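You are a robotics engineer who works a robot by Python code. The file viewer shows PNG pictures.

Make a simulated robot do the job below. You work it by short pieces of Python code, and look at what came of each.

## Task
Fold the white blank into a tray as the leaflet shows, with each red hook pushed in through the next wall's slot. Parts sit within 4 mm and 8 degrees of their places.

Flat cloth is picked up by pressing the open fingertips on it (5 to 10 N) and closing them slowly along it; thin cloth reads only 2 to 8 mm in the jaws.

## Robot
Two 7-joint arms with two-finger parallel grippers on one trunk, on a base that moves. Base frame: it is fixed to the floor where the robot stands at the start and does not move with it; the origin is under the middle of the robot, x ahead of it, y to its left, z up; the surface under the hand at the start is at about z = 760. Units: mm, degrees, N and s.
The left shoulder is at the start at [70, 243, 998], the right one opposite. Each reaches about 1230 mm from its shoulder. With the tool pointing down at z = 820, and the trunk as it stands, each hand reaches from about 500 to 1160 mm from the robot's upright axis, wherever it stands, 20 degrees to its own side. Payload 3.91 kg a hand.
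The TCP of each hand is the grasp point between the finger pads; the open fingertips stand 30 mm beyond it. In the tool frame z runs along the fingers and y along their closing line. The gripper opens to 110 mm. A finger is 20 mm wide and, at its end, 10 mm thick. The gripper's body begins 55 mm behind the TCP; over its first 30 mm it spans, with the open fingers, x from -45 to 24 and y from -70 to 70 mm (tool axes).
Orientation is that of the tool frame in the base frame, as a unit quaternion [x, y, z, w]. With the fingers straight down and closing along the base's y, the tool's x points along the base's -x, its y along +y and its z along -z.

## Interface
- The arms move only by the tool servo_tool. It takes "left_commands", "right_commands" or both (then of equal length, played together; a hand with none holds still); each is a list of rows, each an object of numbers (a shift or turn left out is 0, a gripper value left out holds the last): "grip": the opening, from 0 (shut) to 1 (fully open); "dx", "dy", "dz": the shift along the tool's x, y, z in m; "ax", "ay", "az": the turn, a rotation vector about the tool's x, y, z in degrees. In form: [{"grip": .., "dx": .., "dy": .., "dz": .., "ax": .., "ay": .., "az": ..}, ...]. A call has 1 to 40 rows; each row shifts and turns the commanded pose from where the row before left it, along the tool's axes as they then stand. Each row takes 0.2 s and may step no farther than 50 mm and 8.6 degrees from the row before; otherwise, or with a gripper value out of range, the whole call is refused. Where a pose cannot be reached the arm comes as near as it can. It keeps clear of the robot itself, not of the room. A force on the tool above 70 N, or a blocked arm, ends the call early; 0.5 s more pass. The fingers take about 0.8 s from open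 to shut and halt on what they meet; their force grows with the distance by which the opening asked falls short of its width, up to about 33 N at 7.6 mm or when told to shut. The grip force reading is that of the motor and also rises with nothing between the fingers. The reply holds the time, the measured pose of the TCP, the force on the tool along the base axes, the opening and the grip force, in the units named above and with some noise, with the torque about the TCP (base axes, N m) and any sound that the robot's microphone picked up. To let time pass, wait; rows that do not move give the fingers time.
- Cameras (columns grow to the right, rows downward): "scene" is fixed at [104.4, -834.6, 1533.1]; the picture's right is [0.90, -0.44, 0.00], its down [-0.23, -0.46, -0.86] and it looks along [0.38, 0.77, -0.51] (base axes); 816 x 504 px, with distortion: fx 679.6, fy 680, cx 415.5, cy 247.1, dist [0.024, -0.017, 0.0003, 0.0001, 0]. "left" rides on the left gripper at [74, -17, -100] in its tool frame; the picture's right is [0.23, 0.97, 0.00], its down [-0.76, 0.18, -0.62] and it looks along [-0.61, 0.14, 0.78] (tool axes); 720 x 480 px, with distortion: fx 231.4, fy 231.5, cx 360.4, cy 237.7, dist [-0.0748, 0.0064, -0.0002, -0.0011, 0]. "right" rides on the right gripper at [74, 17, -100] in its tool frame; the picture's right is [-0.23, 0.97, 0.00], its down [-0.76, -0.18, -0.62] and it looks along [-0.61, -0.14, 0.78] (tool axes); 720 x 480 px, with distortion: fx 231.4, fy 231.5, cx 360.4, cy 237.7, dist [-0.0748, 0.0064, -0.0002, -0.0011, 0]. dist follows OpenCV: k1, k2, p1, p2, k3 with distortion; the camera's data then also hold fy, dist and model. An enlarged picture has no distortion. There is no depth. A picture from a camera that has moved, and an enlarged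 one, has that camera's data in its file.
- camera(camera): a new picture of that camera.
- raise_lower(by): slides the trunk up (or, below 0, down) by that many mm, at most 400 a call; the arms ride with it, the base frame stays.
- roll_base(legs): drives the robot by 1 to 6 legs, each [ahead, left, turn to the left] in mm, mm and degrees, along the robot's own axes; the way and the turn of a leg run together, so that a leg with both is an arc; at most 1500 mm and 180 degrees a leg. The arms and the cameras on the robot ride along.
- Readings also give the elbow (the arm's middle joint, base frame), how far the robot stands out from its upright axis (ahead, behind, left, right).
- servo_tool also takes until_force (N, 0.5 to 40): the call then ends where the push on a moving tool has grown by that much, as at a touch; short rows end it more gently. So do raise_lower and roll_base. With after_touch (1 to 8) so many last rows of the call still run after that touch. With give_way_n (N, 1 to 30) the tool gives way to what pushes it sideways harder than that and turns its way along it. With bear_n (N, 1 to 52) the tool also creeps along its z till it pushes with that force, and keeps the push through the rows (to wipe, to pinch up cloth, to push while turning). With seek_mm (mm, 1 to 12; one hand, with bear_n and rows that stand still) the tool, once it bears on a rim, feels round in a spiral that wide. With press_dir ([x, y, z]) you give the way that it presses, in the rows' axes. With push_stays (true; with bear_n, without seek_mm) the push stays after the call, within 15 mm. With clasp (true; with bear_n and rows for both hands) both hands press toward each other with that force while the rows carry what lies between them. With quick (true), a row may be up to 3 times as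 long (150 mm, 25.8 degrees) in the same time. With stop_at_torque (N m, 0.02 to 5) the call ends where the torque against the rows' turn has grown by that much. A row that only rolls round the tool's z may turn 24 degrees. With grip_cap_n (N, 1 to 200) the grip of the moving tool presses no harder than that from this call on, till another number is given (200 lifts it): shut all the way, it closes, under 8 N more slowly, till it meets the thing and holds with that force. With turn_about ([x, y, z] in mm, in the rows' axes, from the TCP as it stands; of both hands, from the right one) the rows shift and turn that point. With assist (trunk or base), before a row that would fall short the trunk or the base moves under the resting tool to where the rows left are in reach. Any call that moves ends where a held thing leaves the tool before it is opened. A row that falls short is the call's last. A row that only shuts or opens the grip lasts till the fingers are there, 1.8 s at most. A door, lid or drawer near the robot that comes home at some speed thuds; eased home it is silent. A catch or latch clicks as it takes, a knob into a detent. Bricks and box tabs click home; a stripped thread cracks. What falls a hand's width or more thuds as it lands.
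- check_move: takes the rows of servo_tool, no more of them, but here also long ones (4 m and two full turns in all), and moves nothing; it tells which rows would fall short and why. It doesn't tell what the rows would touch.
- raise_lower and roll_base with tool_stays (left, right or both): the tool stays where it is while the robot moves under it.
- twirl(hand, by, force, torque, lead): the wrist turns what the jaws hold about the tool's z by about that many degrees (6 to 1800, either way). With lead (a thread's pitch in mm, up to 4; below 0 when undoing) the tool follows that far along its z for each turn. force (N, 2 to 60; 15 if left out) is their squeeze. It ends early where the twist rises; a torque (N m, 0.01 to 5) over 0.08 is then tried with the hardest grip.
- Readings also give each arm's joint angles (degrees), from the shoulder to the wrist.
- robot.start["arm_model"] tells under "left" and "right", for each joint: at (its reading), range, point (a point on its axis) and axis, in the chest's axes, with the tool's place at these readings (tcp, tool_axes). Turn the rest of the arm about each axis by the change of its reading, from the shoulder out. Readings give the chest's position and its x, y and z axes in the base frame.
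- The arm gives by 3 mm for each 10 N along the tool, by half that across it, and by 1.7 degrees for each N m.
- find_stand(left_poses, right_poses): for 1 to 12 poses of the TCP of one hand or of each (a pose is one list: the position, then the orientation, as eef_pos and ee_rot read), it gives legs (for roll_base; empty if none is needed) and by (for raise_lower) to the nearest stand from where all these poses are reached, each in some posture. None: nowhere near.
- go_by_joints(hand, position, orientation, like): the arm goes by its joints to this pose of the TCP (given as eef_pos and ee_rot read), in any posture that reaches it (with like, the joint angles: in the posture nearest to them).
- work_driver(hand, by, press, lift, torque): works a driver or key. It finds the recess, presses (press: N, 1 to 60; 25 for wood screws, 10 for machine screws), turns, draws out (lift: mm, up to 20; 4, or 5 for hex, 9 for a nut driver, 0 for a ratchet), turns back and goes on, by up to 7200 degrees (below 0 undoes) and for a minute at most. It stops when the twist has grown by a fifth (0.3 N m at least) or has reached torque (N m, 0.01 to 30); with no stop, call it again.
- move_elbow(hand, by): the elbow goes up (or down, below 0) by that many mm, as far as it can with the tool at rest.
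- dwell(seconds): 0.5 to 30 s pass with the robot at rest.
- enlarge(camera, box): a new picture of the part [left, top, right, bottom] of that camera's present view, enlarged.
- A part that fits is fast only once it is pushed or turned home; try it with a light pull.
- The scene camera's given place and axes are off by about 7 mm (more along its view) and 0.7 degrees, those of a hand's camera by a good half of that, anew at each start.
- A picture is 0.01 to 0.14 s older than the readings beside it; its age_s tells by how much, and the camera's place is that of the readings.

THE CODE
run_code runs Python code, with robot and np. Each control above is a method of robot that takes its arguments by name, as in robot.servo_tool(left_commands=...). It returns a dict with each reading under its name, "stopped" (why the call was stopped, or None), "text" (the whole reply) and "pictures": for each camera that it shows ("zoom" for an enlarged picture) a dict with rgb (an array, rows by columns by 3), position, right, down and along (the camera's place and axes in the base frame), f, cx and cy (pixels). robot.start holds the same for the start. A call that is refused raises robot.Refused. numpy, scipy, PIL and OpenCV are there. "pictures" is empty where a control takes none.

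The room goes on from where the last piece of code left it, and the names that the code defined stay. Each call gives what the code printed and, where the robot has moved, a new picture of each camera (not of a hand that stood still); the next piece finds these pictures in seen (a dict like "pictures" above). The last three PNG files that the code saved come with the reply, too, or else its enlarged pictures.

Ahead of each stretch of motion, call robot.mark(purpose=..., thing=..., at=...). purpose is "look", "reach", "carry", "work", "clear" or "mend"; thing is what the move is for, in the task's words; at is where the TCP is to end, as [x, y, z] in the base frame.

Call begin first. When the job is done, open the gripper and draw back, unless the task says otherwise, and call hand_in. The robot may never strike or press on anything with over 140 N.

Request:
begin()

```text
The code runs in /workdir/runs/start0.
t: 0.0
left_eef_pos: [573.0, 427.0, 1040.5]
left_ee_rot: [0.0, 1.0, 0.0, -0.001]
left_wrist_force: [0.4, -0.4, -0.1]
left_moment: [-0.01, -0.03, 0.0]
left_opening: 109.6
left_gripper_force: 0.1
left_joint angles: [88.7, 73.2, -59.0, 121.0, 105.7, -115.2, 51.2]
left_elbow: [258.0, 749.1, 1012.6]
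right_eef_pos: [613.1, -187.4, 1097.9]
right_ee_rot: [0.0, 1.0, -0.001, 0.0]
right_wrist_force: [1.1, -0.5, -0.5]
right_moment: [0.02, 0.02, 0.04]
right_opening: 110.1
right_gripper_force: 0.1
right_joint angles: [97.8, 46.7, -64.0, 116.5, -69.9, 115.2, -104.4]
right_elbow: [458.3, -610.8, 1069.9]
trunk travel left (down, up): [-443.0, 497.0]
robot x, y, heading: [-0.5, 1.4, 0.1]
stands out: [669.0, 270.0, 844.0, 703.0]
chest position: [7.4, 2.4, 997.0]
chest axes: [[1.0, 0.0, -0.0079], [0.0, 1.0, -0.0015], [0.0079, 0.0015, 1.0]]
at 0 s; pictures: scene, right, left
```

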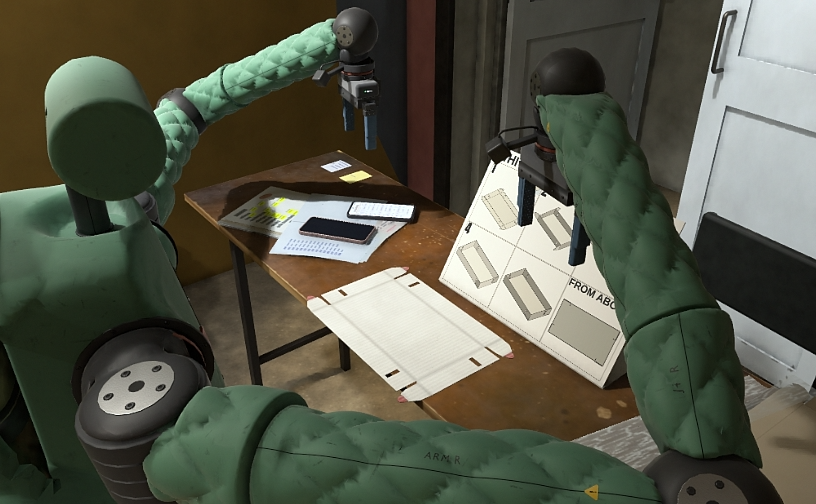

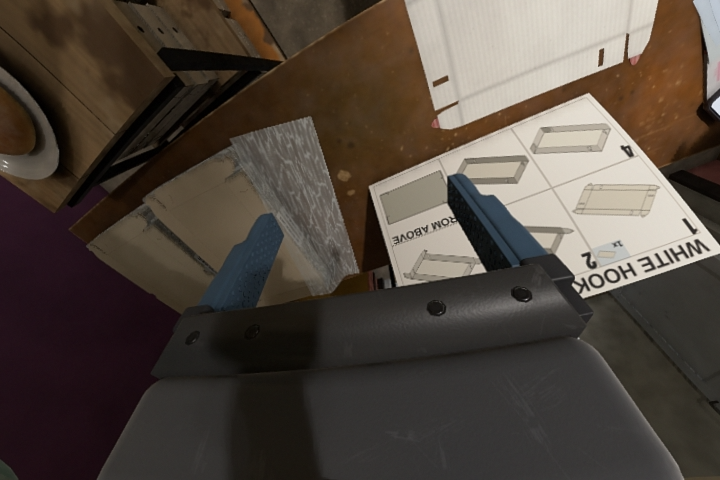

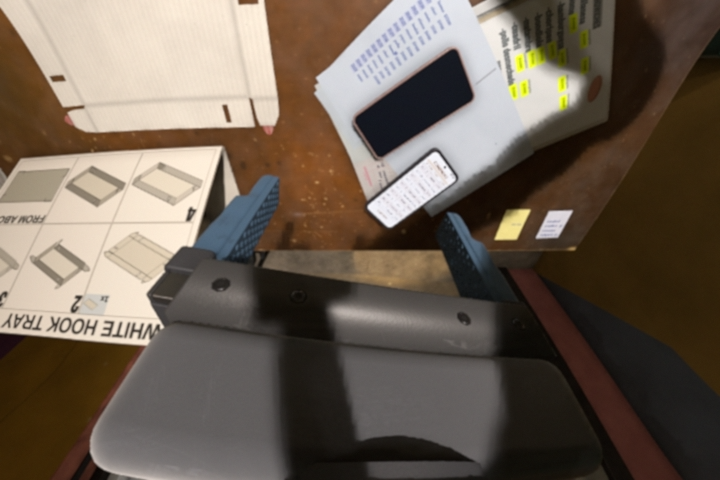

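```python
from PIL import Image
import cv2
print(robot.start.keys())
for k,v in robot.start['pictures'].items():
    print(k,{a:b for a,b in v.items() if a!='rgb'})
print(robot.start['arm_model'])
def zoom(cam,box,name,rot=False):
    r=robot.enlarge(camera=cam,box=box)
    p=r['pictures']['zoom']
    im=p['rgb']
    if rot: im=im[::-1,::-1]
    Image.fromarray(np.ascontiguousarray(im)).save(name)
    print(name,p['rgb'].shape,{a:b for a,b in p.items() if a!='rgb'})
    return p
z1=zoom('scene',[430,140,690,400],'z1.png')
z2=zoom('right',[360,80,720,320],'z2.png',True)
z3=zoom('left',[0,130,250,350],'z3.png',True)
```

```text
dict_keys(['stopped', 'text', 't', 'left_eef_pos', 'left_ee_rot', 'left_wrist_force', 'left_moment', 'left_opening', 'left_gripper_force', 'left_joint angles', 'left_elbow', 'right_eef_pos', 'right_ee_rot', 'right_wrist_force', 'right_moment', 'right_opening', 'right_gripper_force', 'right_joint angles', 'right_elbow', 'trunk travel left (down, up)', 'robot x, y, heading', 'stands out', 'chest position', 'chest axes', 'pictures', 'arm_model'])
scene {'position': array([ 104.4, -834.6, 1533.1]), 'right': array([ 0.8959, -0.4443,  0.    ]), 'down': array([-0.2274, -0.4585, -0.8591]), 'along': array([ 0.3817,  0.7696, -0.5118]), 'f': 679.6, 'cx': 415.5, 'cy': 247.1, 'fy': 680.0, 'dist': array([ 0.024 , -0.017 ,  0.0003,  0.0001,  0.    ]), 'model': 'radial', 'age_s': 0.071}
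right {'position': array([ 540.3, -171.6, 1199.1]), 'right': array([ 0.229 ,  0.9734, -0.0026]), 'down': array([ 0.7617, -0.1776,  0.6231]), 'along': array([ 0.6061, -0.1447, -0.7822]), 'f': 231.4, 'cx': 360.4, 'cy': 237.7, 'fy': 231.5, 'dist': array([-0.0748,  0.0064, -0.0002, -0.0011,  0.    ]), 'model': 'radial', 'age_s': 0.08}
left {'position': array([ 501.1,  409.7, 1141.9]), 'right': array([-2.281e-01,  9.736e-01, -3.000e-04]), 'down': array([0.7615, 0.1786, 0.6231]), 'along': array([ 0.6067,  0.1419, -0.7821]), 'f': 231.4, 'cx': 360.4, 'cy': 237.7, 'fy': 231.5, 'dist': array([-0.0748,  0.0064, -0.0002, -0.0011,  0.    ]), 'model': 'radial', 'age_s': 0.097}
{'left': {'at': [88.72, 73.22, -58.96, 120.99, 105.73, -115.23, 51.17], 'range': [[-66.0, 170.0], [-23.0, 147.0], [-147.0, 147.0], [2.0, 144.0], [-164.0, 164.0], [-115.0, 115.0], [-172.0, 172.0]], 'point': [[62.1, 154.4, 1.5], [62.1, 241.0, 1.6], [108.9, 396.4, 1.1], [248.9, 749.6, 18.8], [363.6, 662.6, 97.5], [554.0, 423.1, 244.4], [554.8, 423.2, 189.4]], 'axis': [[0.0, -1.0, -0.0015], [0.0144, -0.0015, 0.9999], [-0.2887, -0.9574, 0.0028], [0.4812, -0.1476, -0.8641], [-0.561, 0.7056, -0.4329], [-0.7788, -0.6271, -0.0129], [-0.0147, -0.0023, 0.9999]], 'slides': [False, False, False, False, False, False, False], 'tcp': [556.8, 423.5, 54.4], 'tool_axes': [[-0.9999, 0.0, -0.0147], [-0.0001, 1.0, 0.0023], [0.0147, 0.0023, -0.9999]]}, 'right': {'at': [97.83, 46.69, -63.96, 116.51, -69.86, 115.18, -104.42], 'range': [[-66.0, 170.0], [-23.0, 147.0], [-147.0, 147.0], [2.0, 144.0], [-164.0, 164.0], [-115.0, 115.0], [-172.0, 172.0]], 'point': [[62.1, -157.3, 1.0], [62.1, -244.0, 0.9], [172.2, -362.1, 16.7], [450.8, -614.7, 73.4], [518.1, -488.8, 154.1], [592.6, -191.6, 300.2], [593.4, -191.5, 245.2]], 'axis': [[0.0, -1.0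, -0.0015], [0.1441, 0.0015, -0.9896], [0.6788, -0.7278, 0.0978], [-0.4456, -0.3024, 0.8426], [0.2194, 0.8756, 0.4302], [-0.9683, 0.2495, -0.014], [0.0148, 0.0017, -0.9999]], 'slides': [False, False, False, False, False, False, False], 'tcp': [595.4, -191.3, 110.2], 'tool_axes': [[-0.9999, 0.0005, -0.0148], [0.0005, 1.0, 0.0017], [0.0148, 0.0017, -0.9999]]}}
z1.png (504, 816, 3) {'position': array([ 104.4, -834.6, 1533.1]), 'right': array([ 0.8959, -0.4443,  0.    ]), 'down': array([-0.2274, -0.4585, -0.8591]), 'along': array([ 0.3817,  0.7696, -0.5118]), 'f': 1318.8, 'cx': 128.4, 'cy': 207.5, 'age_s': 0.071}
z2.png (482, 720, 3) {'position': array([ 540.3, -171.6, 1199.1]), 'right': array([ 0.229 ,  0.9734, -0.0026]), 'down': array([ 0.7617, -0.1776,  0.6231]), 'along': array([ 0.6061, -0.1447, -0.7822]), 'f': 362.6, 'cx': 0.5, 'cy': 316.9, 'age_s': 0.08}
z3.png (482, 720, 3) {'position': array([ 501.1,  409.7, 1141.9]), 'right': array([-2.281e-01,  9.736e-01, -3.000e-04]), 'down': array([0.7615, 0.1786, 0.6231]), 'along': array([ 0.6067,  0.1419, -0.7821]), 'f': 409.0, 'cx': 833.5, 'cy': 235.3, 'age_s': 0.097}
at 0 s; pictures: z1.png, z2.png, z3.png
```

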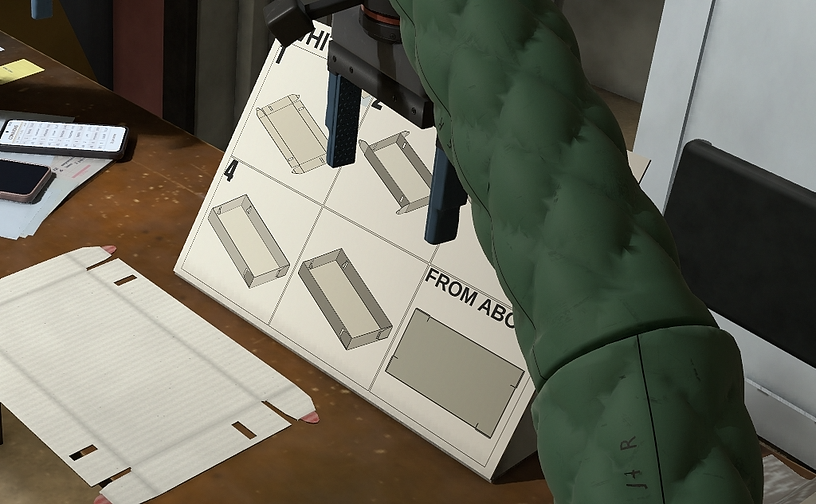

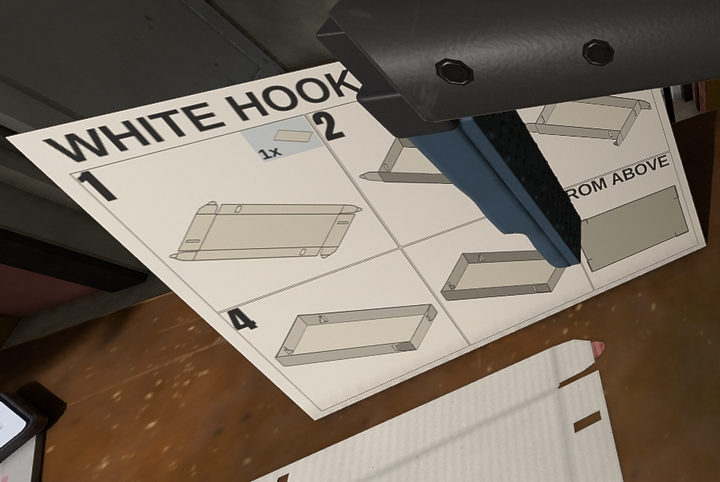

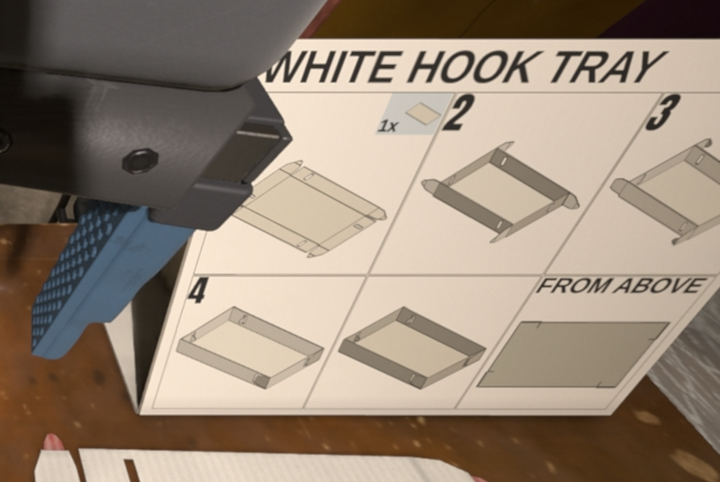

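```python
z1=zoom('left',[20,225,110,300],'z1.png',True)
z2=zoom('right',[395,235,495,295],'z2.png',True)
z3=zoom('right',[520,110,620,170],'z3.png',True)
```

```text
z1.png (482, 720, 3) {'position': array([ 501.1,  409.7, 1141.9]), 'right': array([-2.281e-01,  9.736e-01, -3.000e-04]), 'down': array([0.7615, 0.1786, 0.6231]), 'along': array([ 0.6067,  0.1419, -0.7821]), 'f': 1233.6, 'cx': 2185.2, 'cy': 80.2, 'age_s': 0.097}
z2.png (482, 720, 3) {'position': array([ 540.3, -171.6, 1199.1]), 'right': array([ 0.229 ,  0.9734, -0.0026]), 'down': array([ 0.7617, -0.1776,  0.6231]), 'along': array([ 0.6061, -0.1447, -0.7822]), 'f': 1593.6, 'cx': -238.7, 'cy': 46.7, 'age_s': 0.08}
z3.png (482, 720, 3) {'position': array([ 540.3, -171.6, 1199.1]), 'right': array([ 0.229 ,  0.9734, -0.0026]), 'down': array([ 0.7617, -0.1776,  0.6231]), 'along': array([ 0.6061, -0.1447, -0.7822]), 'f': 1264.9, 'cx': -914.6, 'cy': 835.5, 'age_s': 0.08}
at 0 s; pictures: z1.png, z2.png, z3.png
```

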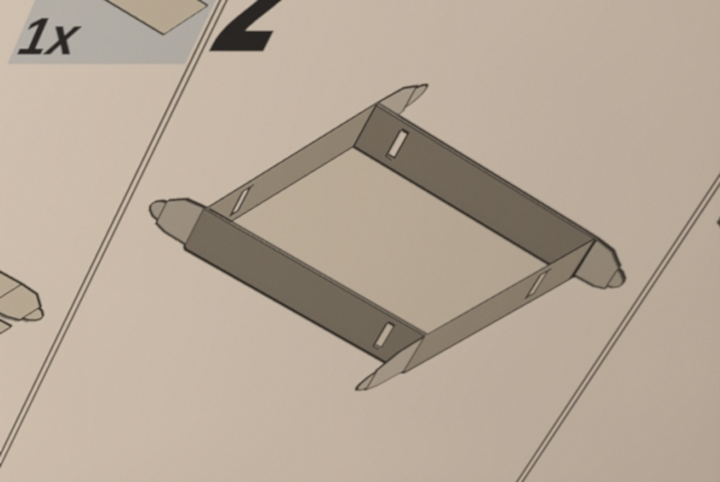

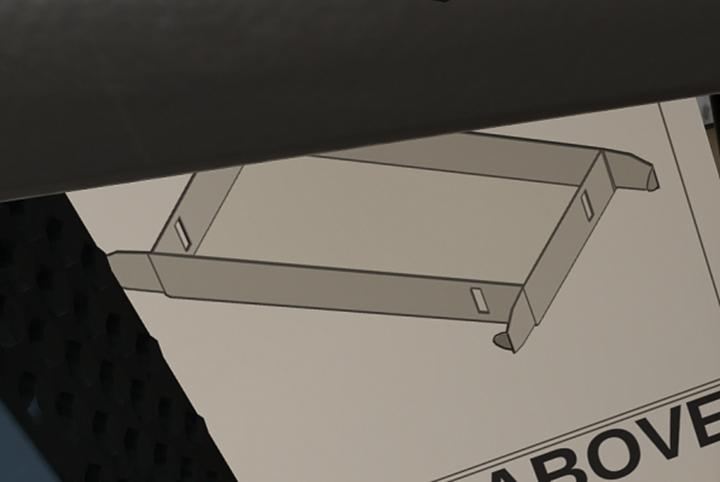

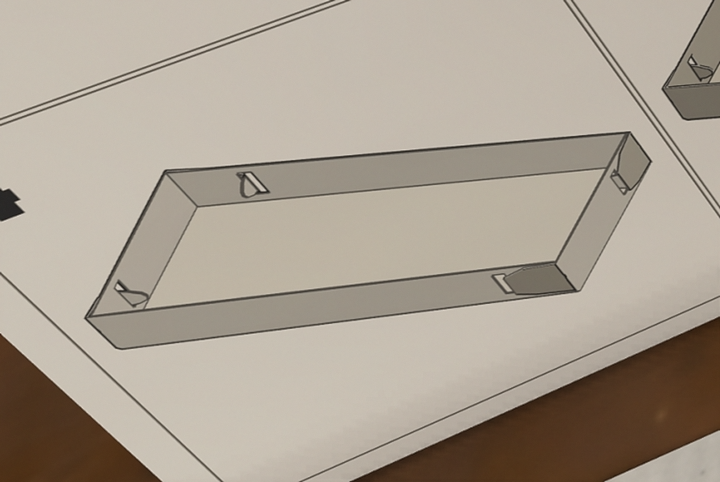

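```python
z1=zoom('scene',[490,260,630,370],'z1.png')
z2=zoom('right',[565,170,670,230],'z2.png',True)
z3=zoom('scene',[295,255,525,410],'z3.png')
```

```text
z1.png (504, 816, 3) {'position': array([ 104.4, -834.6, 1533.1]), 'right': array([ 0.8959, -0.4443,  0.    ]), 'down': array([-0.2274, -0.4585, -0.8591]), 'along': array([ 0.3817,  0.7696, -0.5118]), 'f': 3116.6, 'cx': -253.4, 'cy': -59.1, 'age_s': 0.071}
z2.png (482, 720, 3) {'position': array([ 540.3, -171.6, 1199.1]), 'right': array([ 0.229 ,  0.9734, -0.0026]), 'down': array([ 0.7617, -0.1776,  0.6231]), 'along': array([ 0.6061, -0.1447, -0.7822]), 'f': 1117.5, 'cx': -1056.7, 'cy': 454.2, 'age_s': 0.08}
z3.png (504, 816, 3) {'position': array([ 104.4, -834.6, 1533.1]), 'right': array([ 0.8959, -0.4443,  0.    ]), 'down': array([-0.2274, -0.4585, -0.8591]), 'along': array([ 0.3817,  0.7696, -0.5118]), 'f': 2212.8, 'cx': 425.8, 'cy': -25.8, 'age_s': 0.071}
at 0 s; pictures: z1.png, z2.png, z3.png
```

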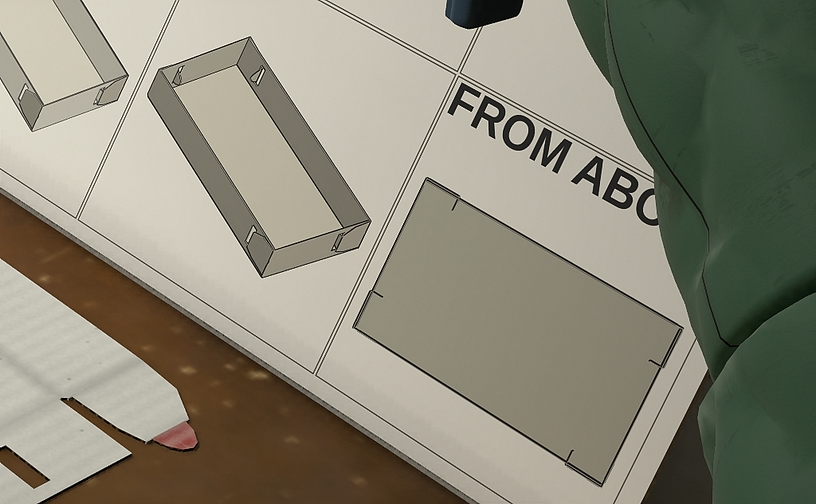

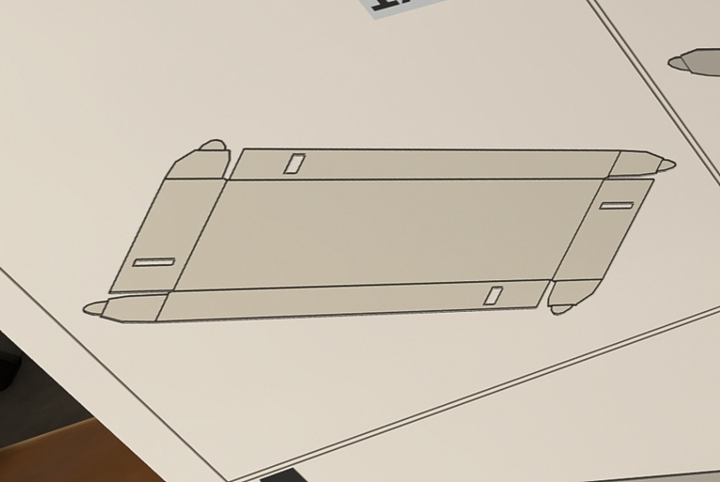

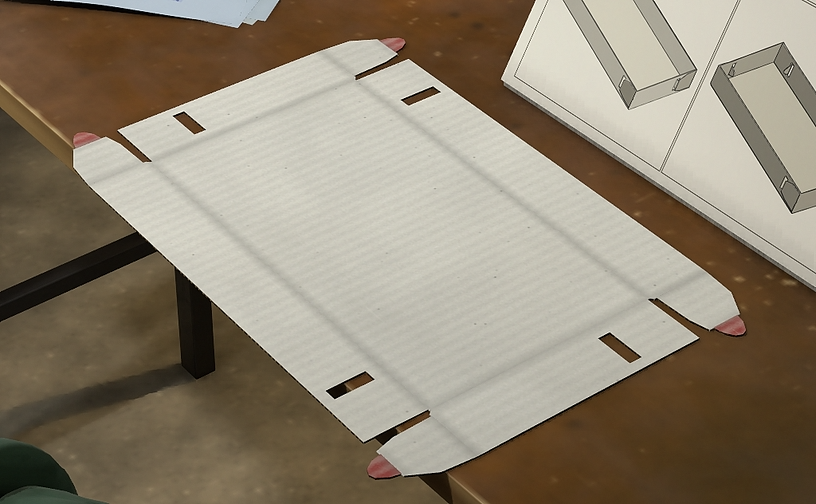

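```python
from scipy.spatial.transform import Rotation as Rot
def proj(p,P):
    P=np.asarray(P,float); d=P-p['position']
    x=d@p['right']; y=d@p['down']; z=d@p['along']
    x=x/z;y=y/z
    if p.get('dist') is not None:
        k1,k2,p1,p2,k3=p['dist']; r2=x*x+y*y; s=1+k1*r2+k2*r2*r2+k3*r2**3
        x,y=x*s+2*p1*x*y+p2*(r2+2*x*x), y*s+p1*(r2+2*y*y)+2*p2*x*y
    return np.stack([p['f']*x+p['cx'],p.get('fy',p['f'])*y+p['cy']],-1)
def ray(p,uv):
    uv=np.asarray(uv,float).reshape(-1,1,2)
    K=np.array([[p['f'],0,p['cx']],[0,p.get('fy',p['f']),p['cy']],[0,0,1]])
    d=p.get('dist'); 
    if d is None: d=np.zeros(5)
    n=cv2.undistortPointsIter(uv,K,np.asarray(d,float),None,None,(cv2.TERM_CRITERIA_COUNT|cv2.TERM_CRITERIA_EPS,100,1e-9)).reshape(-1,2)
    r=n[:,:1]*p['right']+n[:,1:]*p['down']+p['along']
    return r/np.linalg.norm(r,axis=1,keepdims=True)
def onz(p,uv,z):
    r=ray(p,uv); t=(z-p['position'][2])/r[:,2]
    return (p['position']+r*t[:,None]).squeeze()
def ortho(p,z,xr,yr,s=2,grid=50):
    # picture: up = +x, left = +y
    xs=np.arange(xr[1],xr[0],-1/s); ys=np.arange(yr[1],yr[0],-1/s)
    Y,X=np.meshgrid(ys,xs)
    uv=proj(p,np.stack([X,Y,np.full_like(X,z)],-1)).astype(np.float32)
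    im=cv2.remap(p['rgb'],uv[...,0],uv[...,1],cv2.INTER_CUBIC)
    im=np.ascontiguousarray(im)
    if grid:
        o=im.copy()
        for x in range(int(np.ceil(xr[0]/grid)*grid),int(xr[1]),grid):
            r=int((xr[1]-x)*s); cv2.line(o,(0,r),(im.shape[1],r),(0,255,255),1); cv2.putText(im,str(x),(2,r-2),0,0.4,(255,255,0),1);cv2.putText(o,str(x),(2,r-2),0,0.4,(255,255,0),1)
        for y in range(int(np.ceil(yr[0]/grid)*grid),int(yr[1]),grid):
            c=int((yr[1]-y)*s); cv2.line(o,(c,0),(c,im.shape[0]),(0,255,255),1); cv2.putText(im,str(y),(c+2,12),0,0.4,(255,255,0),1);cv2.putText(o,str(y),(c+2,12),0,0.4,(255,255,0),1)
        im=cv2.addWeighted(im,0.7,o,0.3,0)
    return im
def save(im,n): Image.fromarray(np.ascontiguousarray(im)).save(n)
zs=z3
zr=robot.enlarge(camera='right',box=[380,0,700,150])['pictures']['zoom']
zl=robot.enlarge(camera='left',box=[0,0,300,150])['pictures']['zoom']
save(ortho(zs,760,[430,800],[-130,320]),'o1.png')
save(ortho(zr,760,[430,800],[-130,320]),'o2.png')
save(ortho(zl,760,[430,800],[-130,320]),'o3.png')
```

```text
at 0 s; pictures: o1.png, o2.png, o3.png
```

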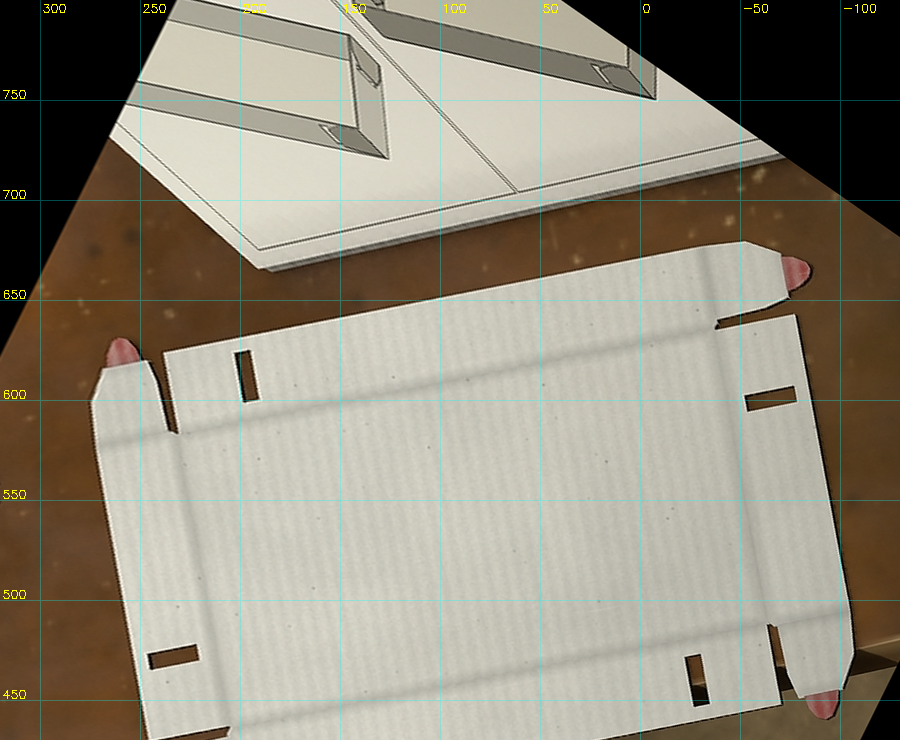

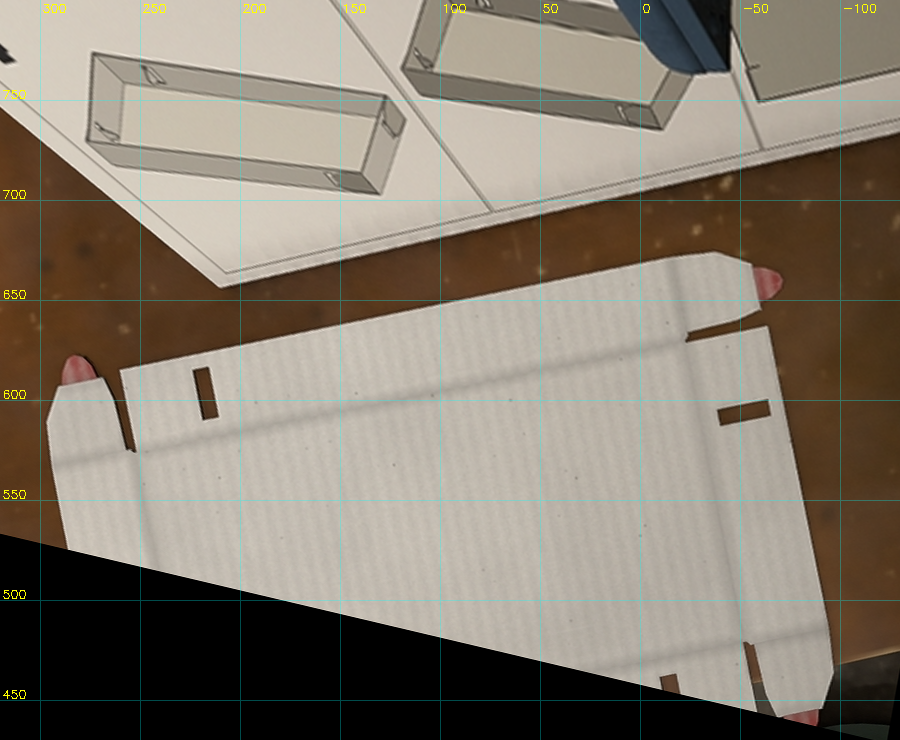

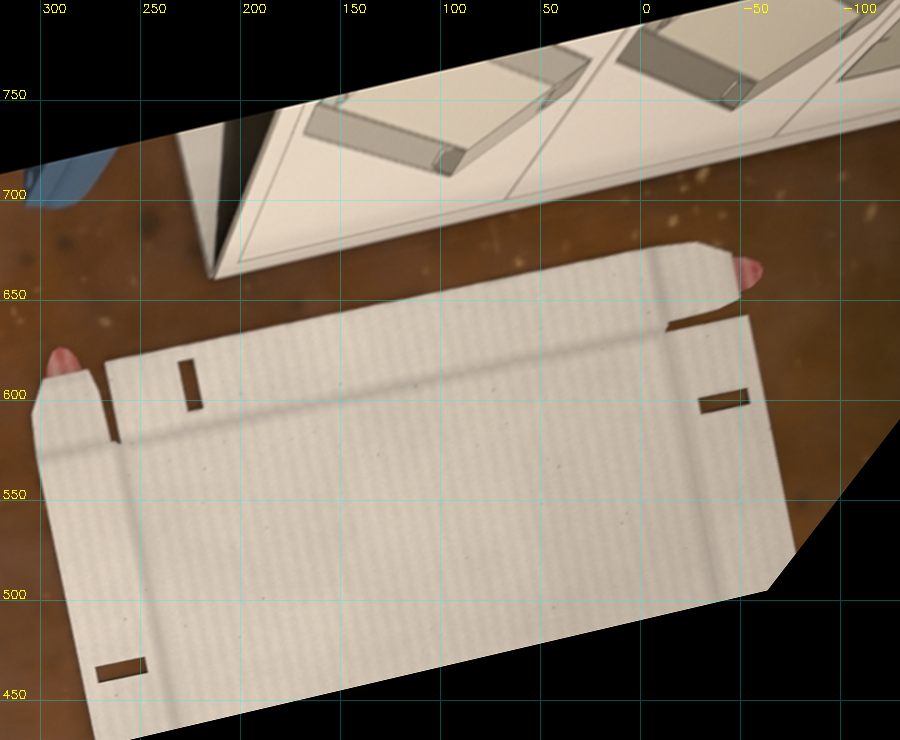

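```python
za=zoom('scene',[445,325,525,375],'z1.png')
zb=zoom('scene',[370,360,450,410],'z2.png')
zc=zoom('scene',[295,275,375,325],'z3.png')
```

```text
z1.png (504, 816, 3) {'position': array([ 104.4, -834.6, 1533.1]), 'right': array([ 0.8959, -0.4443,  0.    ]), 'down': array([-0.2274, -0.4585, -0.8591]), 'along': array([ 0.3817,  0.7696, -0.5118]), 'f': 6847.4, 'cx': -291.8, 'cy': -783.4, 'age_s': 0.071}
z2.png (504, 816, 3) {'position': array([ 104.4, -834.6, 1533.1]), 'right': array([ 0.8959, -0.4443,  0.    ]), 'down': array([-0.2274, -0.4585, -0.8591]), 'along': array([ 0.3817,  0.7696, -0.5118]), 'f': 6869.8, 'cx': 463.4, 'cy': -1139.9, 'age_s': 0.071}
z3.png (504, 816, 3) {'position': array([ 104.4, -834.6, 1533.1]), 'right': array([ 0.8959, -0.4443,  0.    ]), 'down': array([-0.2274, -0.4585, -0.8591]), 'along': array([ 0.3817,  0.7696, -0.5118]), 'f': 6847.4, 'cx': 1218.3, 'cy': -280.6, 'age_s': 0.071}
at 0 s; pictures: z1.png, z2.png, z3.png
```

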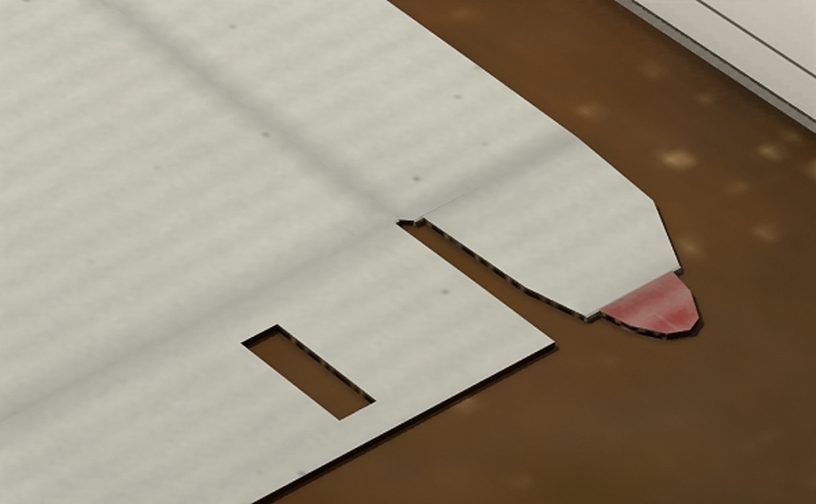

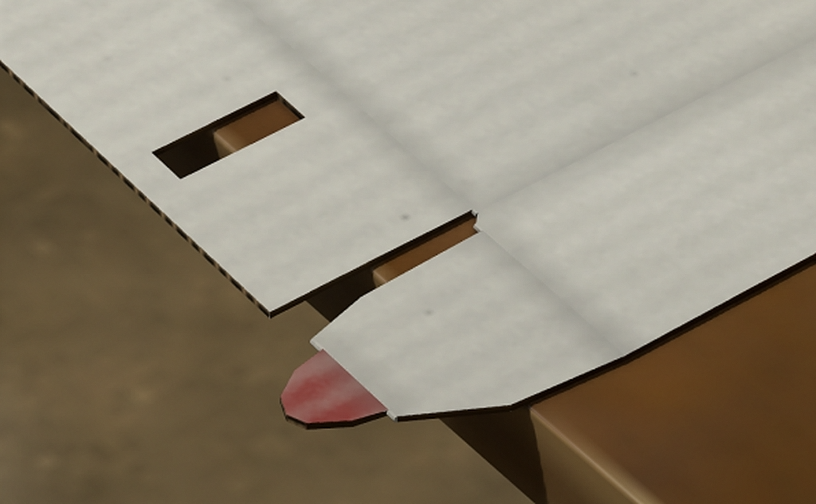

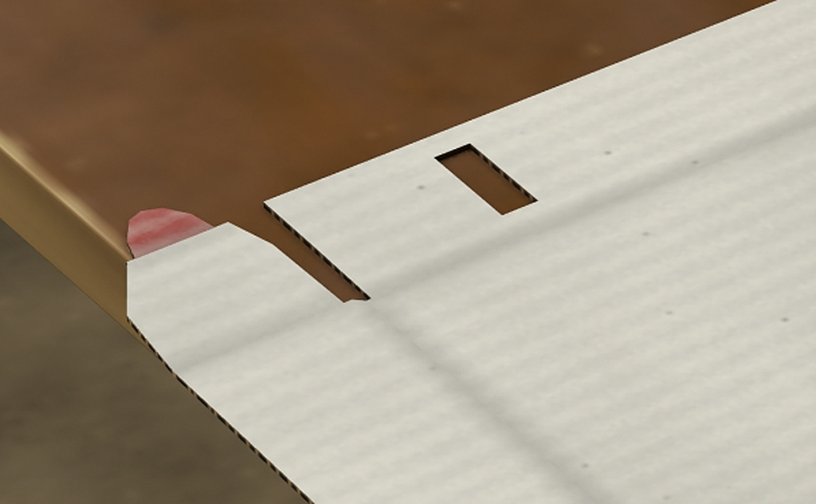

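```python
zg1=zoom('scene',[300,50,420,160],'z1.png')
zg2=zoom('scene',[470,120,620,275],'z2.png')
save(ortho(robot.start['pictures']['scene'],760,[200,1100],[-500,800],s=0.8,grid=100),'o1.png')
```

```text
z1.png (504, 816, 3) {'position': array([ 104.4, -834.6, 1533.1]), 'right': array([ 0.8959, -0.4443,  0.    ]), 'down': array([-0.2274, -0.4585, -0.8591]), 'along': array([ 0.3817,  0.7696, -0.5118]), 'f': 3118.9, 'cx': 662.3, 'cy': 902.5, 'age_s': 0.071}
z2.png (504, 816, 3) {'position': array([ 104.4, -834.6, 1533.1]), 'right': array([ 0.8959, -0.4443,  0.    ]), 'down': array([-0.2274, -0.4585, -0.8591]), 'along': array([ 0.3817,  0.7696, -0.5118]), 'f': 2211.6, 'cx': -12.8, 'cy': 412.9, 'age_s': 0.071}
at 0 s; pictures: z1.png, z2.png, o1.png
```

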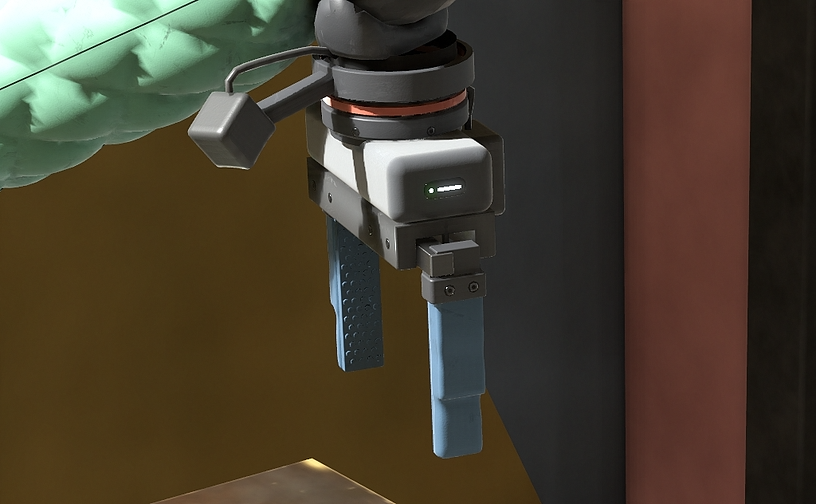

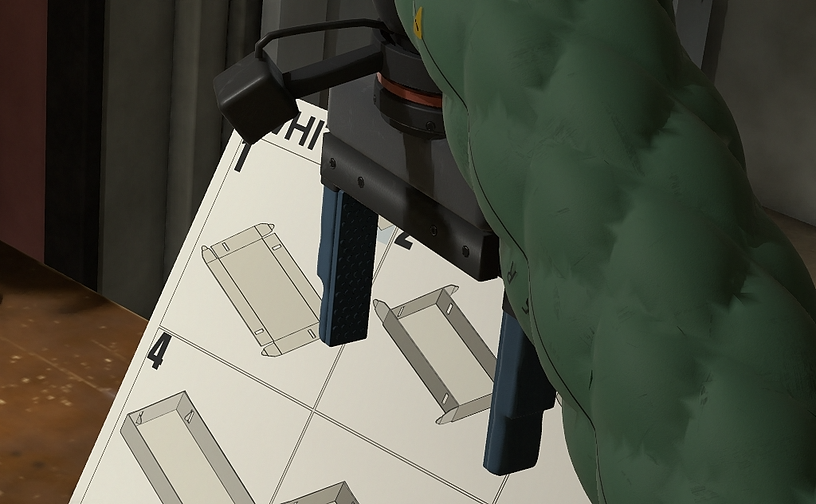

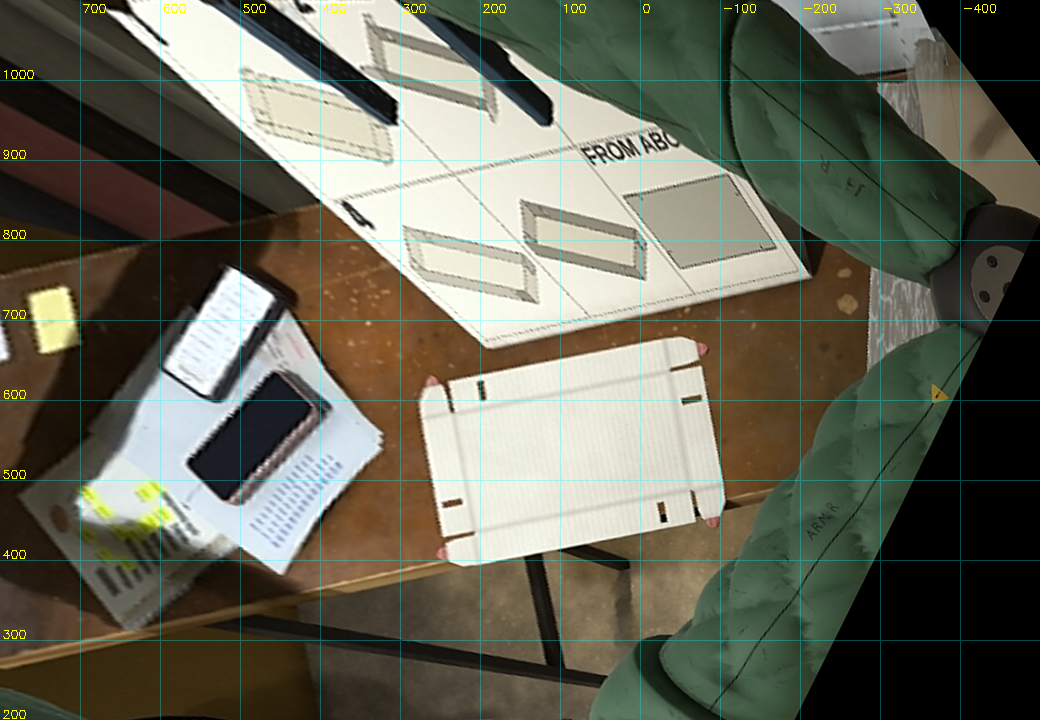

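```python
st=robot.start
def pose_of(r,h): return np.array(r[h+'_eef_pos'],float), Rot.from_quat(r[h+'_ee_rot']).as_matrix()
def enl(cam,box):
    W,H=(816,504) if cam=='scene' else (720,480)
    b=[int(max(0,box[0])),int(max(0,box[1])),int(min(W,box[2])),int(min(H,box[3]))]
    r=robot.enlarge(camera=cam,box=b); p=dict(r['pictures']['zoom']); p['cam']=cam
    return p
r=robot.enlarge(camera='left',box=[190,160,310,270]); print(r.keys()); print(r['text'])
r=robot.camera(camera='left'); print(r.keys()); print(r['text'])
for h in ['left','right']:
    P,R=pose_of(st,h); p=st['pictures'][h]
    print(h,R.T@(p['position']-P),R.T@p['right'],R.T@p['down'],R.T@p['along'])
f1=enl('left',[215,160,305,220]); f2=enl('left',[410,200,500,260]); f3=enl('right',[215,200,305,260]); f4=enl('right',[425,160,515,220])
save(np.vstack([np.hstack([f1['rgb'],f2['rgb']]),np.hstack([f3['rgb'],f4['rgb']])]),'f.png')
c1=enl('right',[405,55,525,135]); c2=enl('left',[185,65,305,145])
save(ortho(c1,761.5,[570,690],[-85,35],s=7,grid=10),'o1.png')
save(ortho(c2,761.5,[530,650],[195,315],s=7,grid=10),'o2.png')
```

```text
dict_keys(['stopped', 'text', '4.18 times; it has an f, cx and cy of its own', 'pictures'])
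4.18 times; it has an f, cx and cy of its own
dict_keys(['stopped', 'text', 'taken', 'pictures'])
taken
left [  72.102656    -17.3        -101.25599734] [2.28098944e-01 9.73600000e-01 7.56198944e-04] [-0.76025228  0.1786     -0.62462175] [-0.60826299  0.1419      0.78088504]
right [  72.8          15.5975686  -101.23139757] [-2.29000000e-01  9.73403253e-01  6.53196747e-04] [-0.7617     -0.17884584 -0.62274355] [-0.6061     -0.14313531  0.78248784]
at 0 s; pictures: f.png, o1.png, o2.png
```

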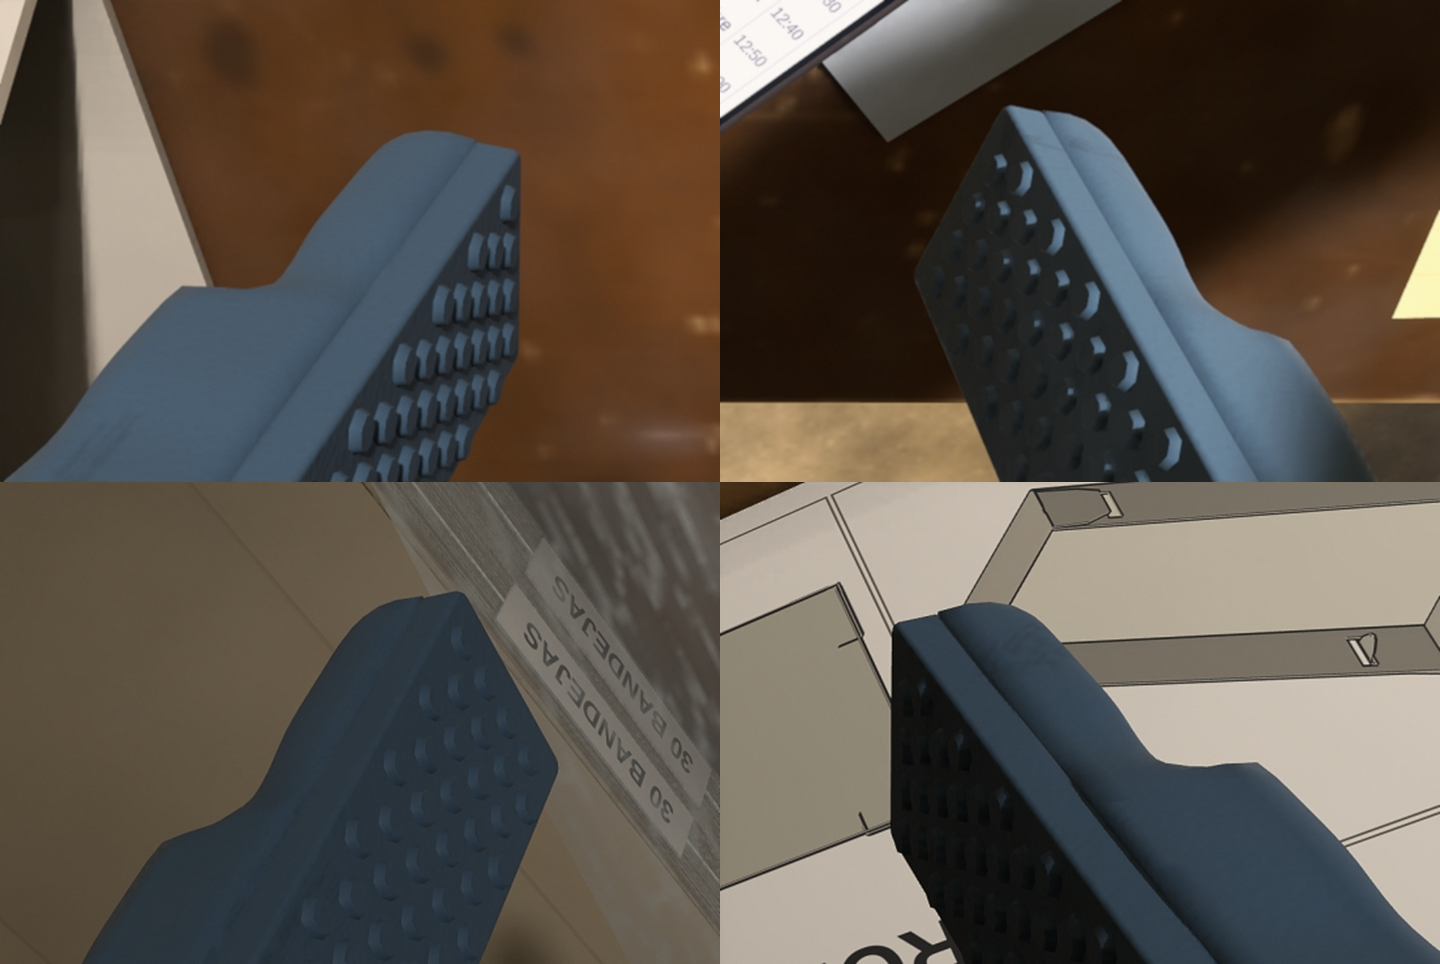

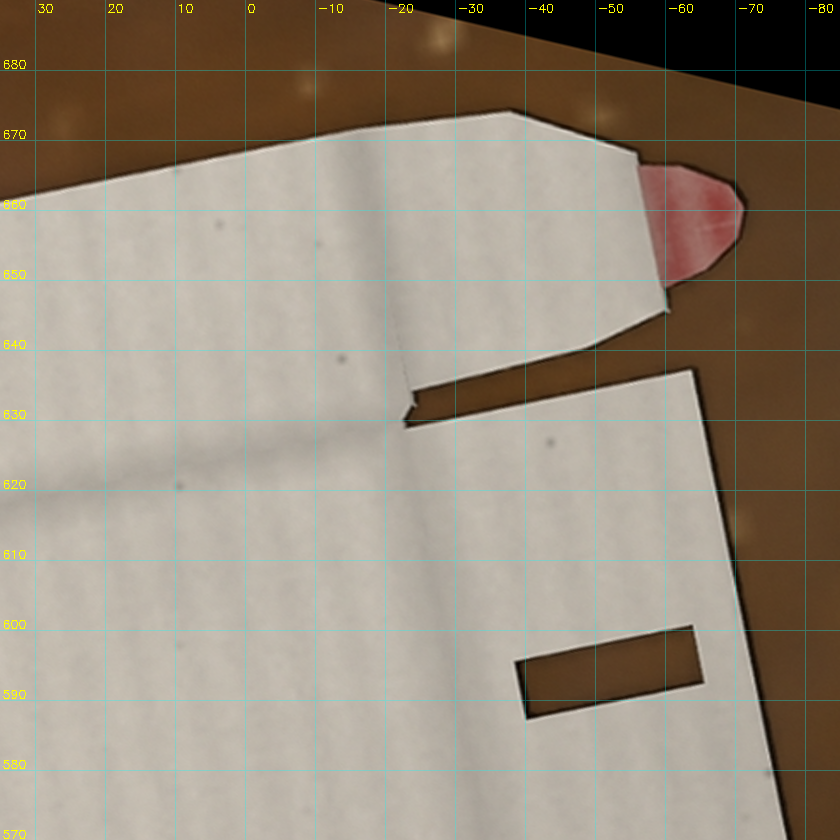

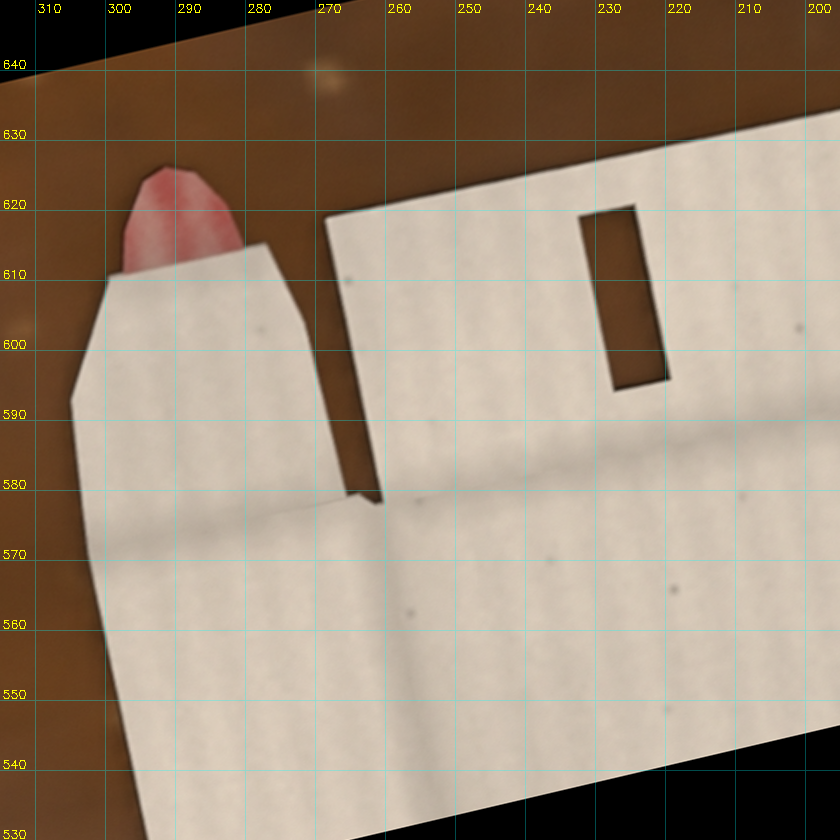

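```python
from scipy.optimize import least_squares
fo={'left':[(f1,(521,150),(10,-55.2,30)),(f1,(518,360),(-10,-55.2,30)),(f2,(288,104),(10,55.2,30)),(f2,(194,277),(-10,55.2,30))],
    'right':[(f3,(461,108),(10,-55.2,30)),(f3,(560,286),(-10,-55.2,30)),(f4,(173,140),(10,55.2,30)),(f4,(171,353),(-10,55.2,30))]}
for h in fo:
    P,R=pose_of(st,h)
    for p,uv,X in fo[h]:
        d=R.T@ray(p,uv)[0]; o=np.array([74,-17 if h=='left' else 17,-100.])
        t=(30-o[2])/d[2]
        print(h,X,(o+t*d).round(1))
# blank corner features (approx positions from each camera's own ortho)
def refine(cam,Pw,z=761.5,half=14,s=10):
    full=robot.start['pictures'][cam]
    uv=proj(full,[Pw[0],Pw[1],z]); W,H=(816,504) if cam=='scene' else (720,480)
    if not(4<uv[0]<W-4 and 4<uv[1]<H-4): return None
    p=enl(cam,[uv[0]-45,uv[1]-30,uv[0]+45,uv[1]+30])
    im=ortho(p,z,[Pw[0]-half,Pw[0]+half],[Pw[1]-half,Pw[1]+half],s=s,grid=0)
    return p,im
# wall-local model
M=dict(A=76.3,B=140.3,H=41.5,g=1.0,e=2.0,T=38.0,K=13.5,s0=36,s1=44,q0=9.5,q1=35,t=1.5)
WD={'F':(np.array([1.,0]),np.array([0,-1.])),'R':(np.array([0,-1.]),np.array([-1.,0])),'N':(np.array([-1.,0]),np.array([0,1.])),'L':(np.array([0,1.]),np.array([1.,0]))} # outward n, along s (to tab)
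def flat_edges(M):
    E=[]
    for w,(n,s) in WD.items():
        D,Lh=(M['A'],M['B']) if w in 'FN' else (M['B'],M['A'])
        f=lambda a,h:n*(D+h)+s*a
        E.append((w+'top',f(-Lh+M['g'],M['H']),f(Lh,M['H']),n))
        E.append((w+'end',f(-Lh+M['g'],3),f(-Lh+M['g'],M['H']),-s))
        E.append((w+'s0',f(-Lh+M['s0'],M['q0']),f(-Lh+M['s0'],M['q1']),s))
        E.append((w+'s1',f(-Lh+M['s1'],M['q0']),f(-Lh+M['s1'],M['q1']),-s))
        E.append((w+'q0',f(-Lh+M['s0'],M['q0']),f(-Lh+M['s1'],M['q0']),n))
        E.append((w+'q1',f(-Lh+M['s0'],M['q1']),f(-Lh+M['s1'],M['q1']),-n))
    return E
def b2w(pose,q,z):
    c,s=np.cos(np.radians(pose[2])),np.sin(np.radians(pose[2])); q=np.asarray(q,float)
    return np.stack([pose[0]+c*q[...,0]-s*q[...,1],pose[1]+s*q[...,0]+c*q[...,1],np.zeros(q.shape[:-1])+z],-1)
guess={'scene':(534.5,83,10.6),'right':(526.5,100.5,11.5),'left':(531,108,11.7)}
ims=[]
for cam,p in [('scene',zs),('right',zr),('left',zl)]:
    im=p['rgb'].copy()
    for nm,a,b,n in flat_edges(M):
        u=proj(p,b2w(guess[cam],[a,b],761.5))
        cv2.line(im,tuple(np.round(u[0]).astype(int)),tuple(np.round(u[1]).astype(int)),(255,0,0),1)
    save(im,cam+'_ov.png')
```

```text
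left (10, -55.2, 30) [  7.  -51.4  30. ]
left (-10, -55.2, 30) [-12.5 -51.4  30. ]
left (10, 55.2, 30) [ 7.3 57.9 30. ]
left (-10, 55.2, 30) [-12.2  58.1  30. ]
right (10, -55.2, 30) [  7.7 -59.4  30. ]
right (-10, -55.2, 30) [-12.4 -59.5  30. ]
right (10, 55.2, 30) [ 7.7 54.9 30. ]
right (-10, 55.2, 30) [-12.1  54.7  30. ]
at 0 s; pictures: scene_ov.png, right_ov.png, left_ov.png
```

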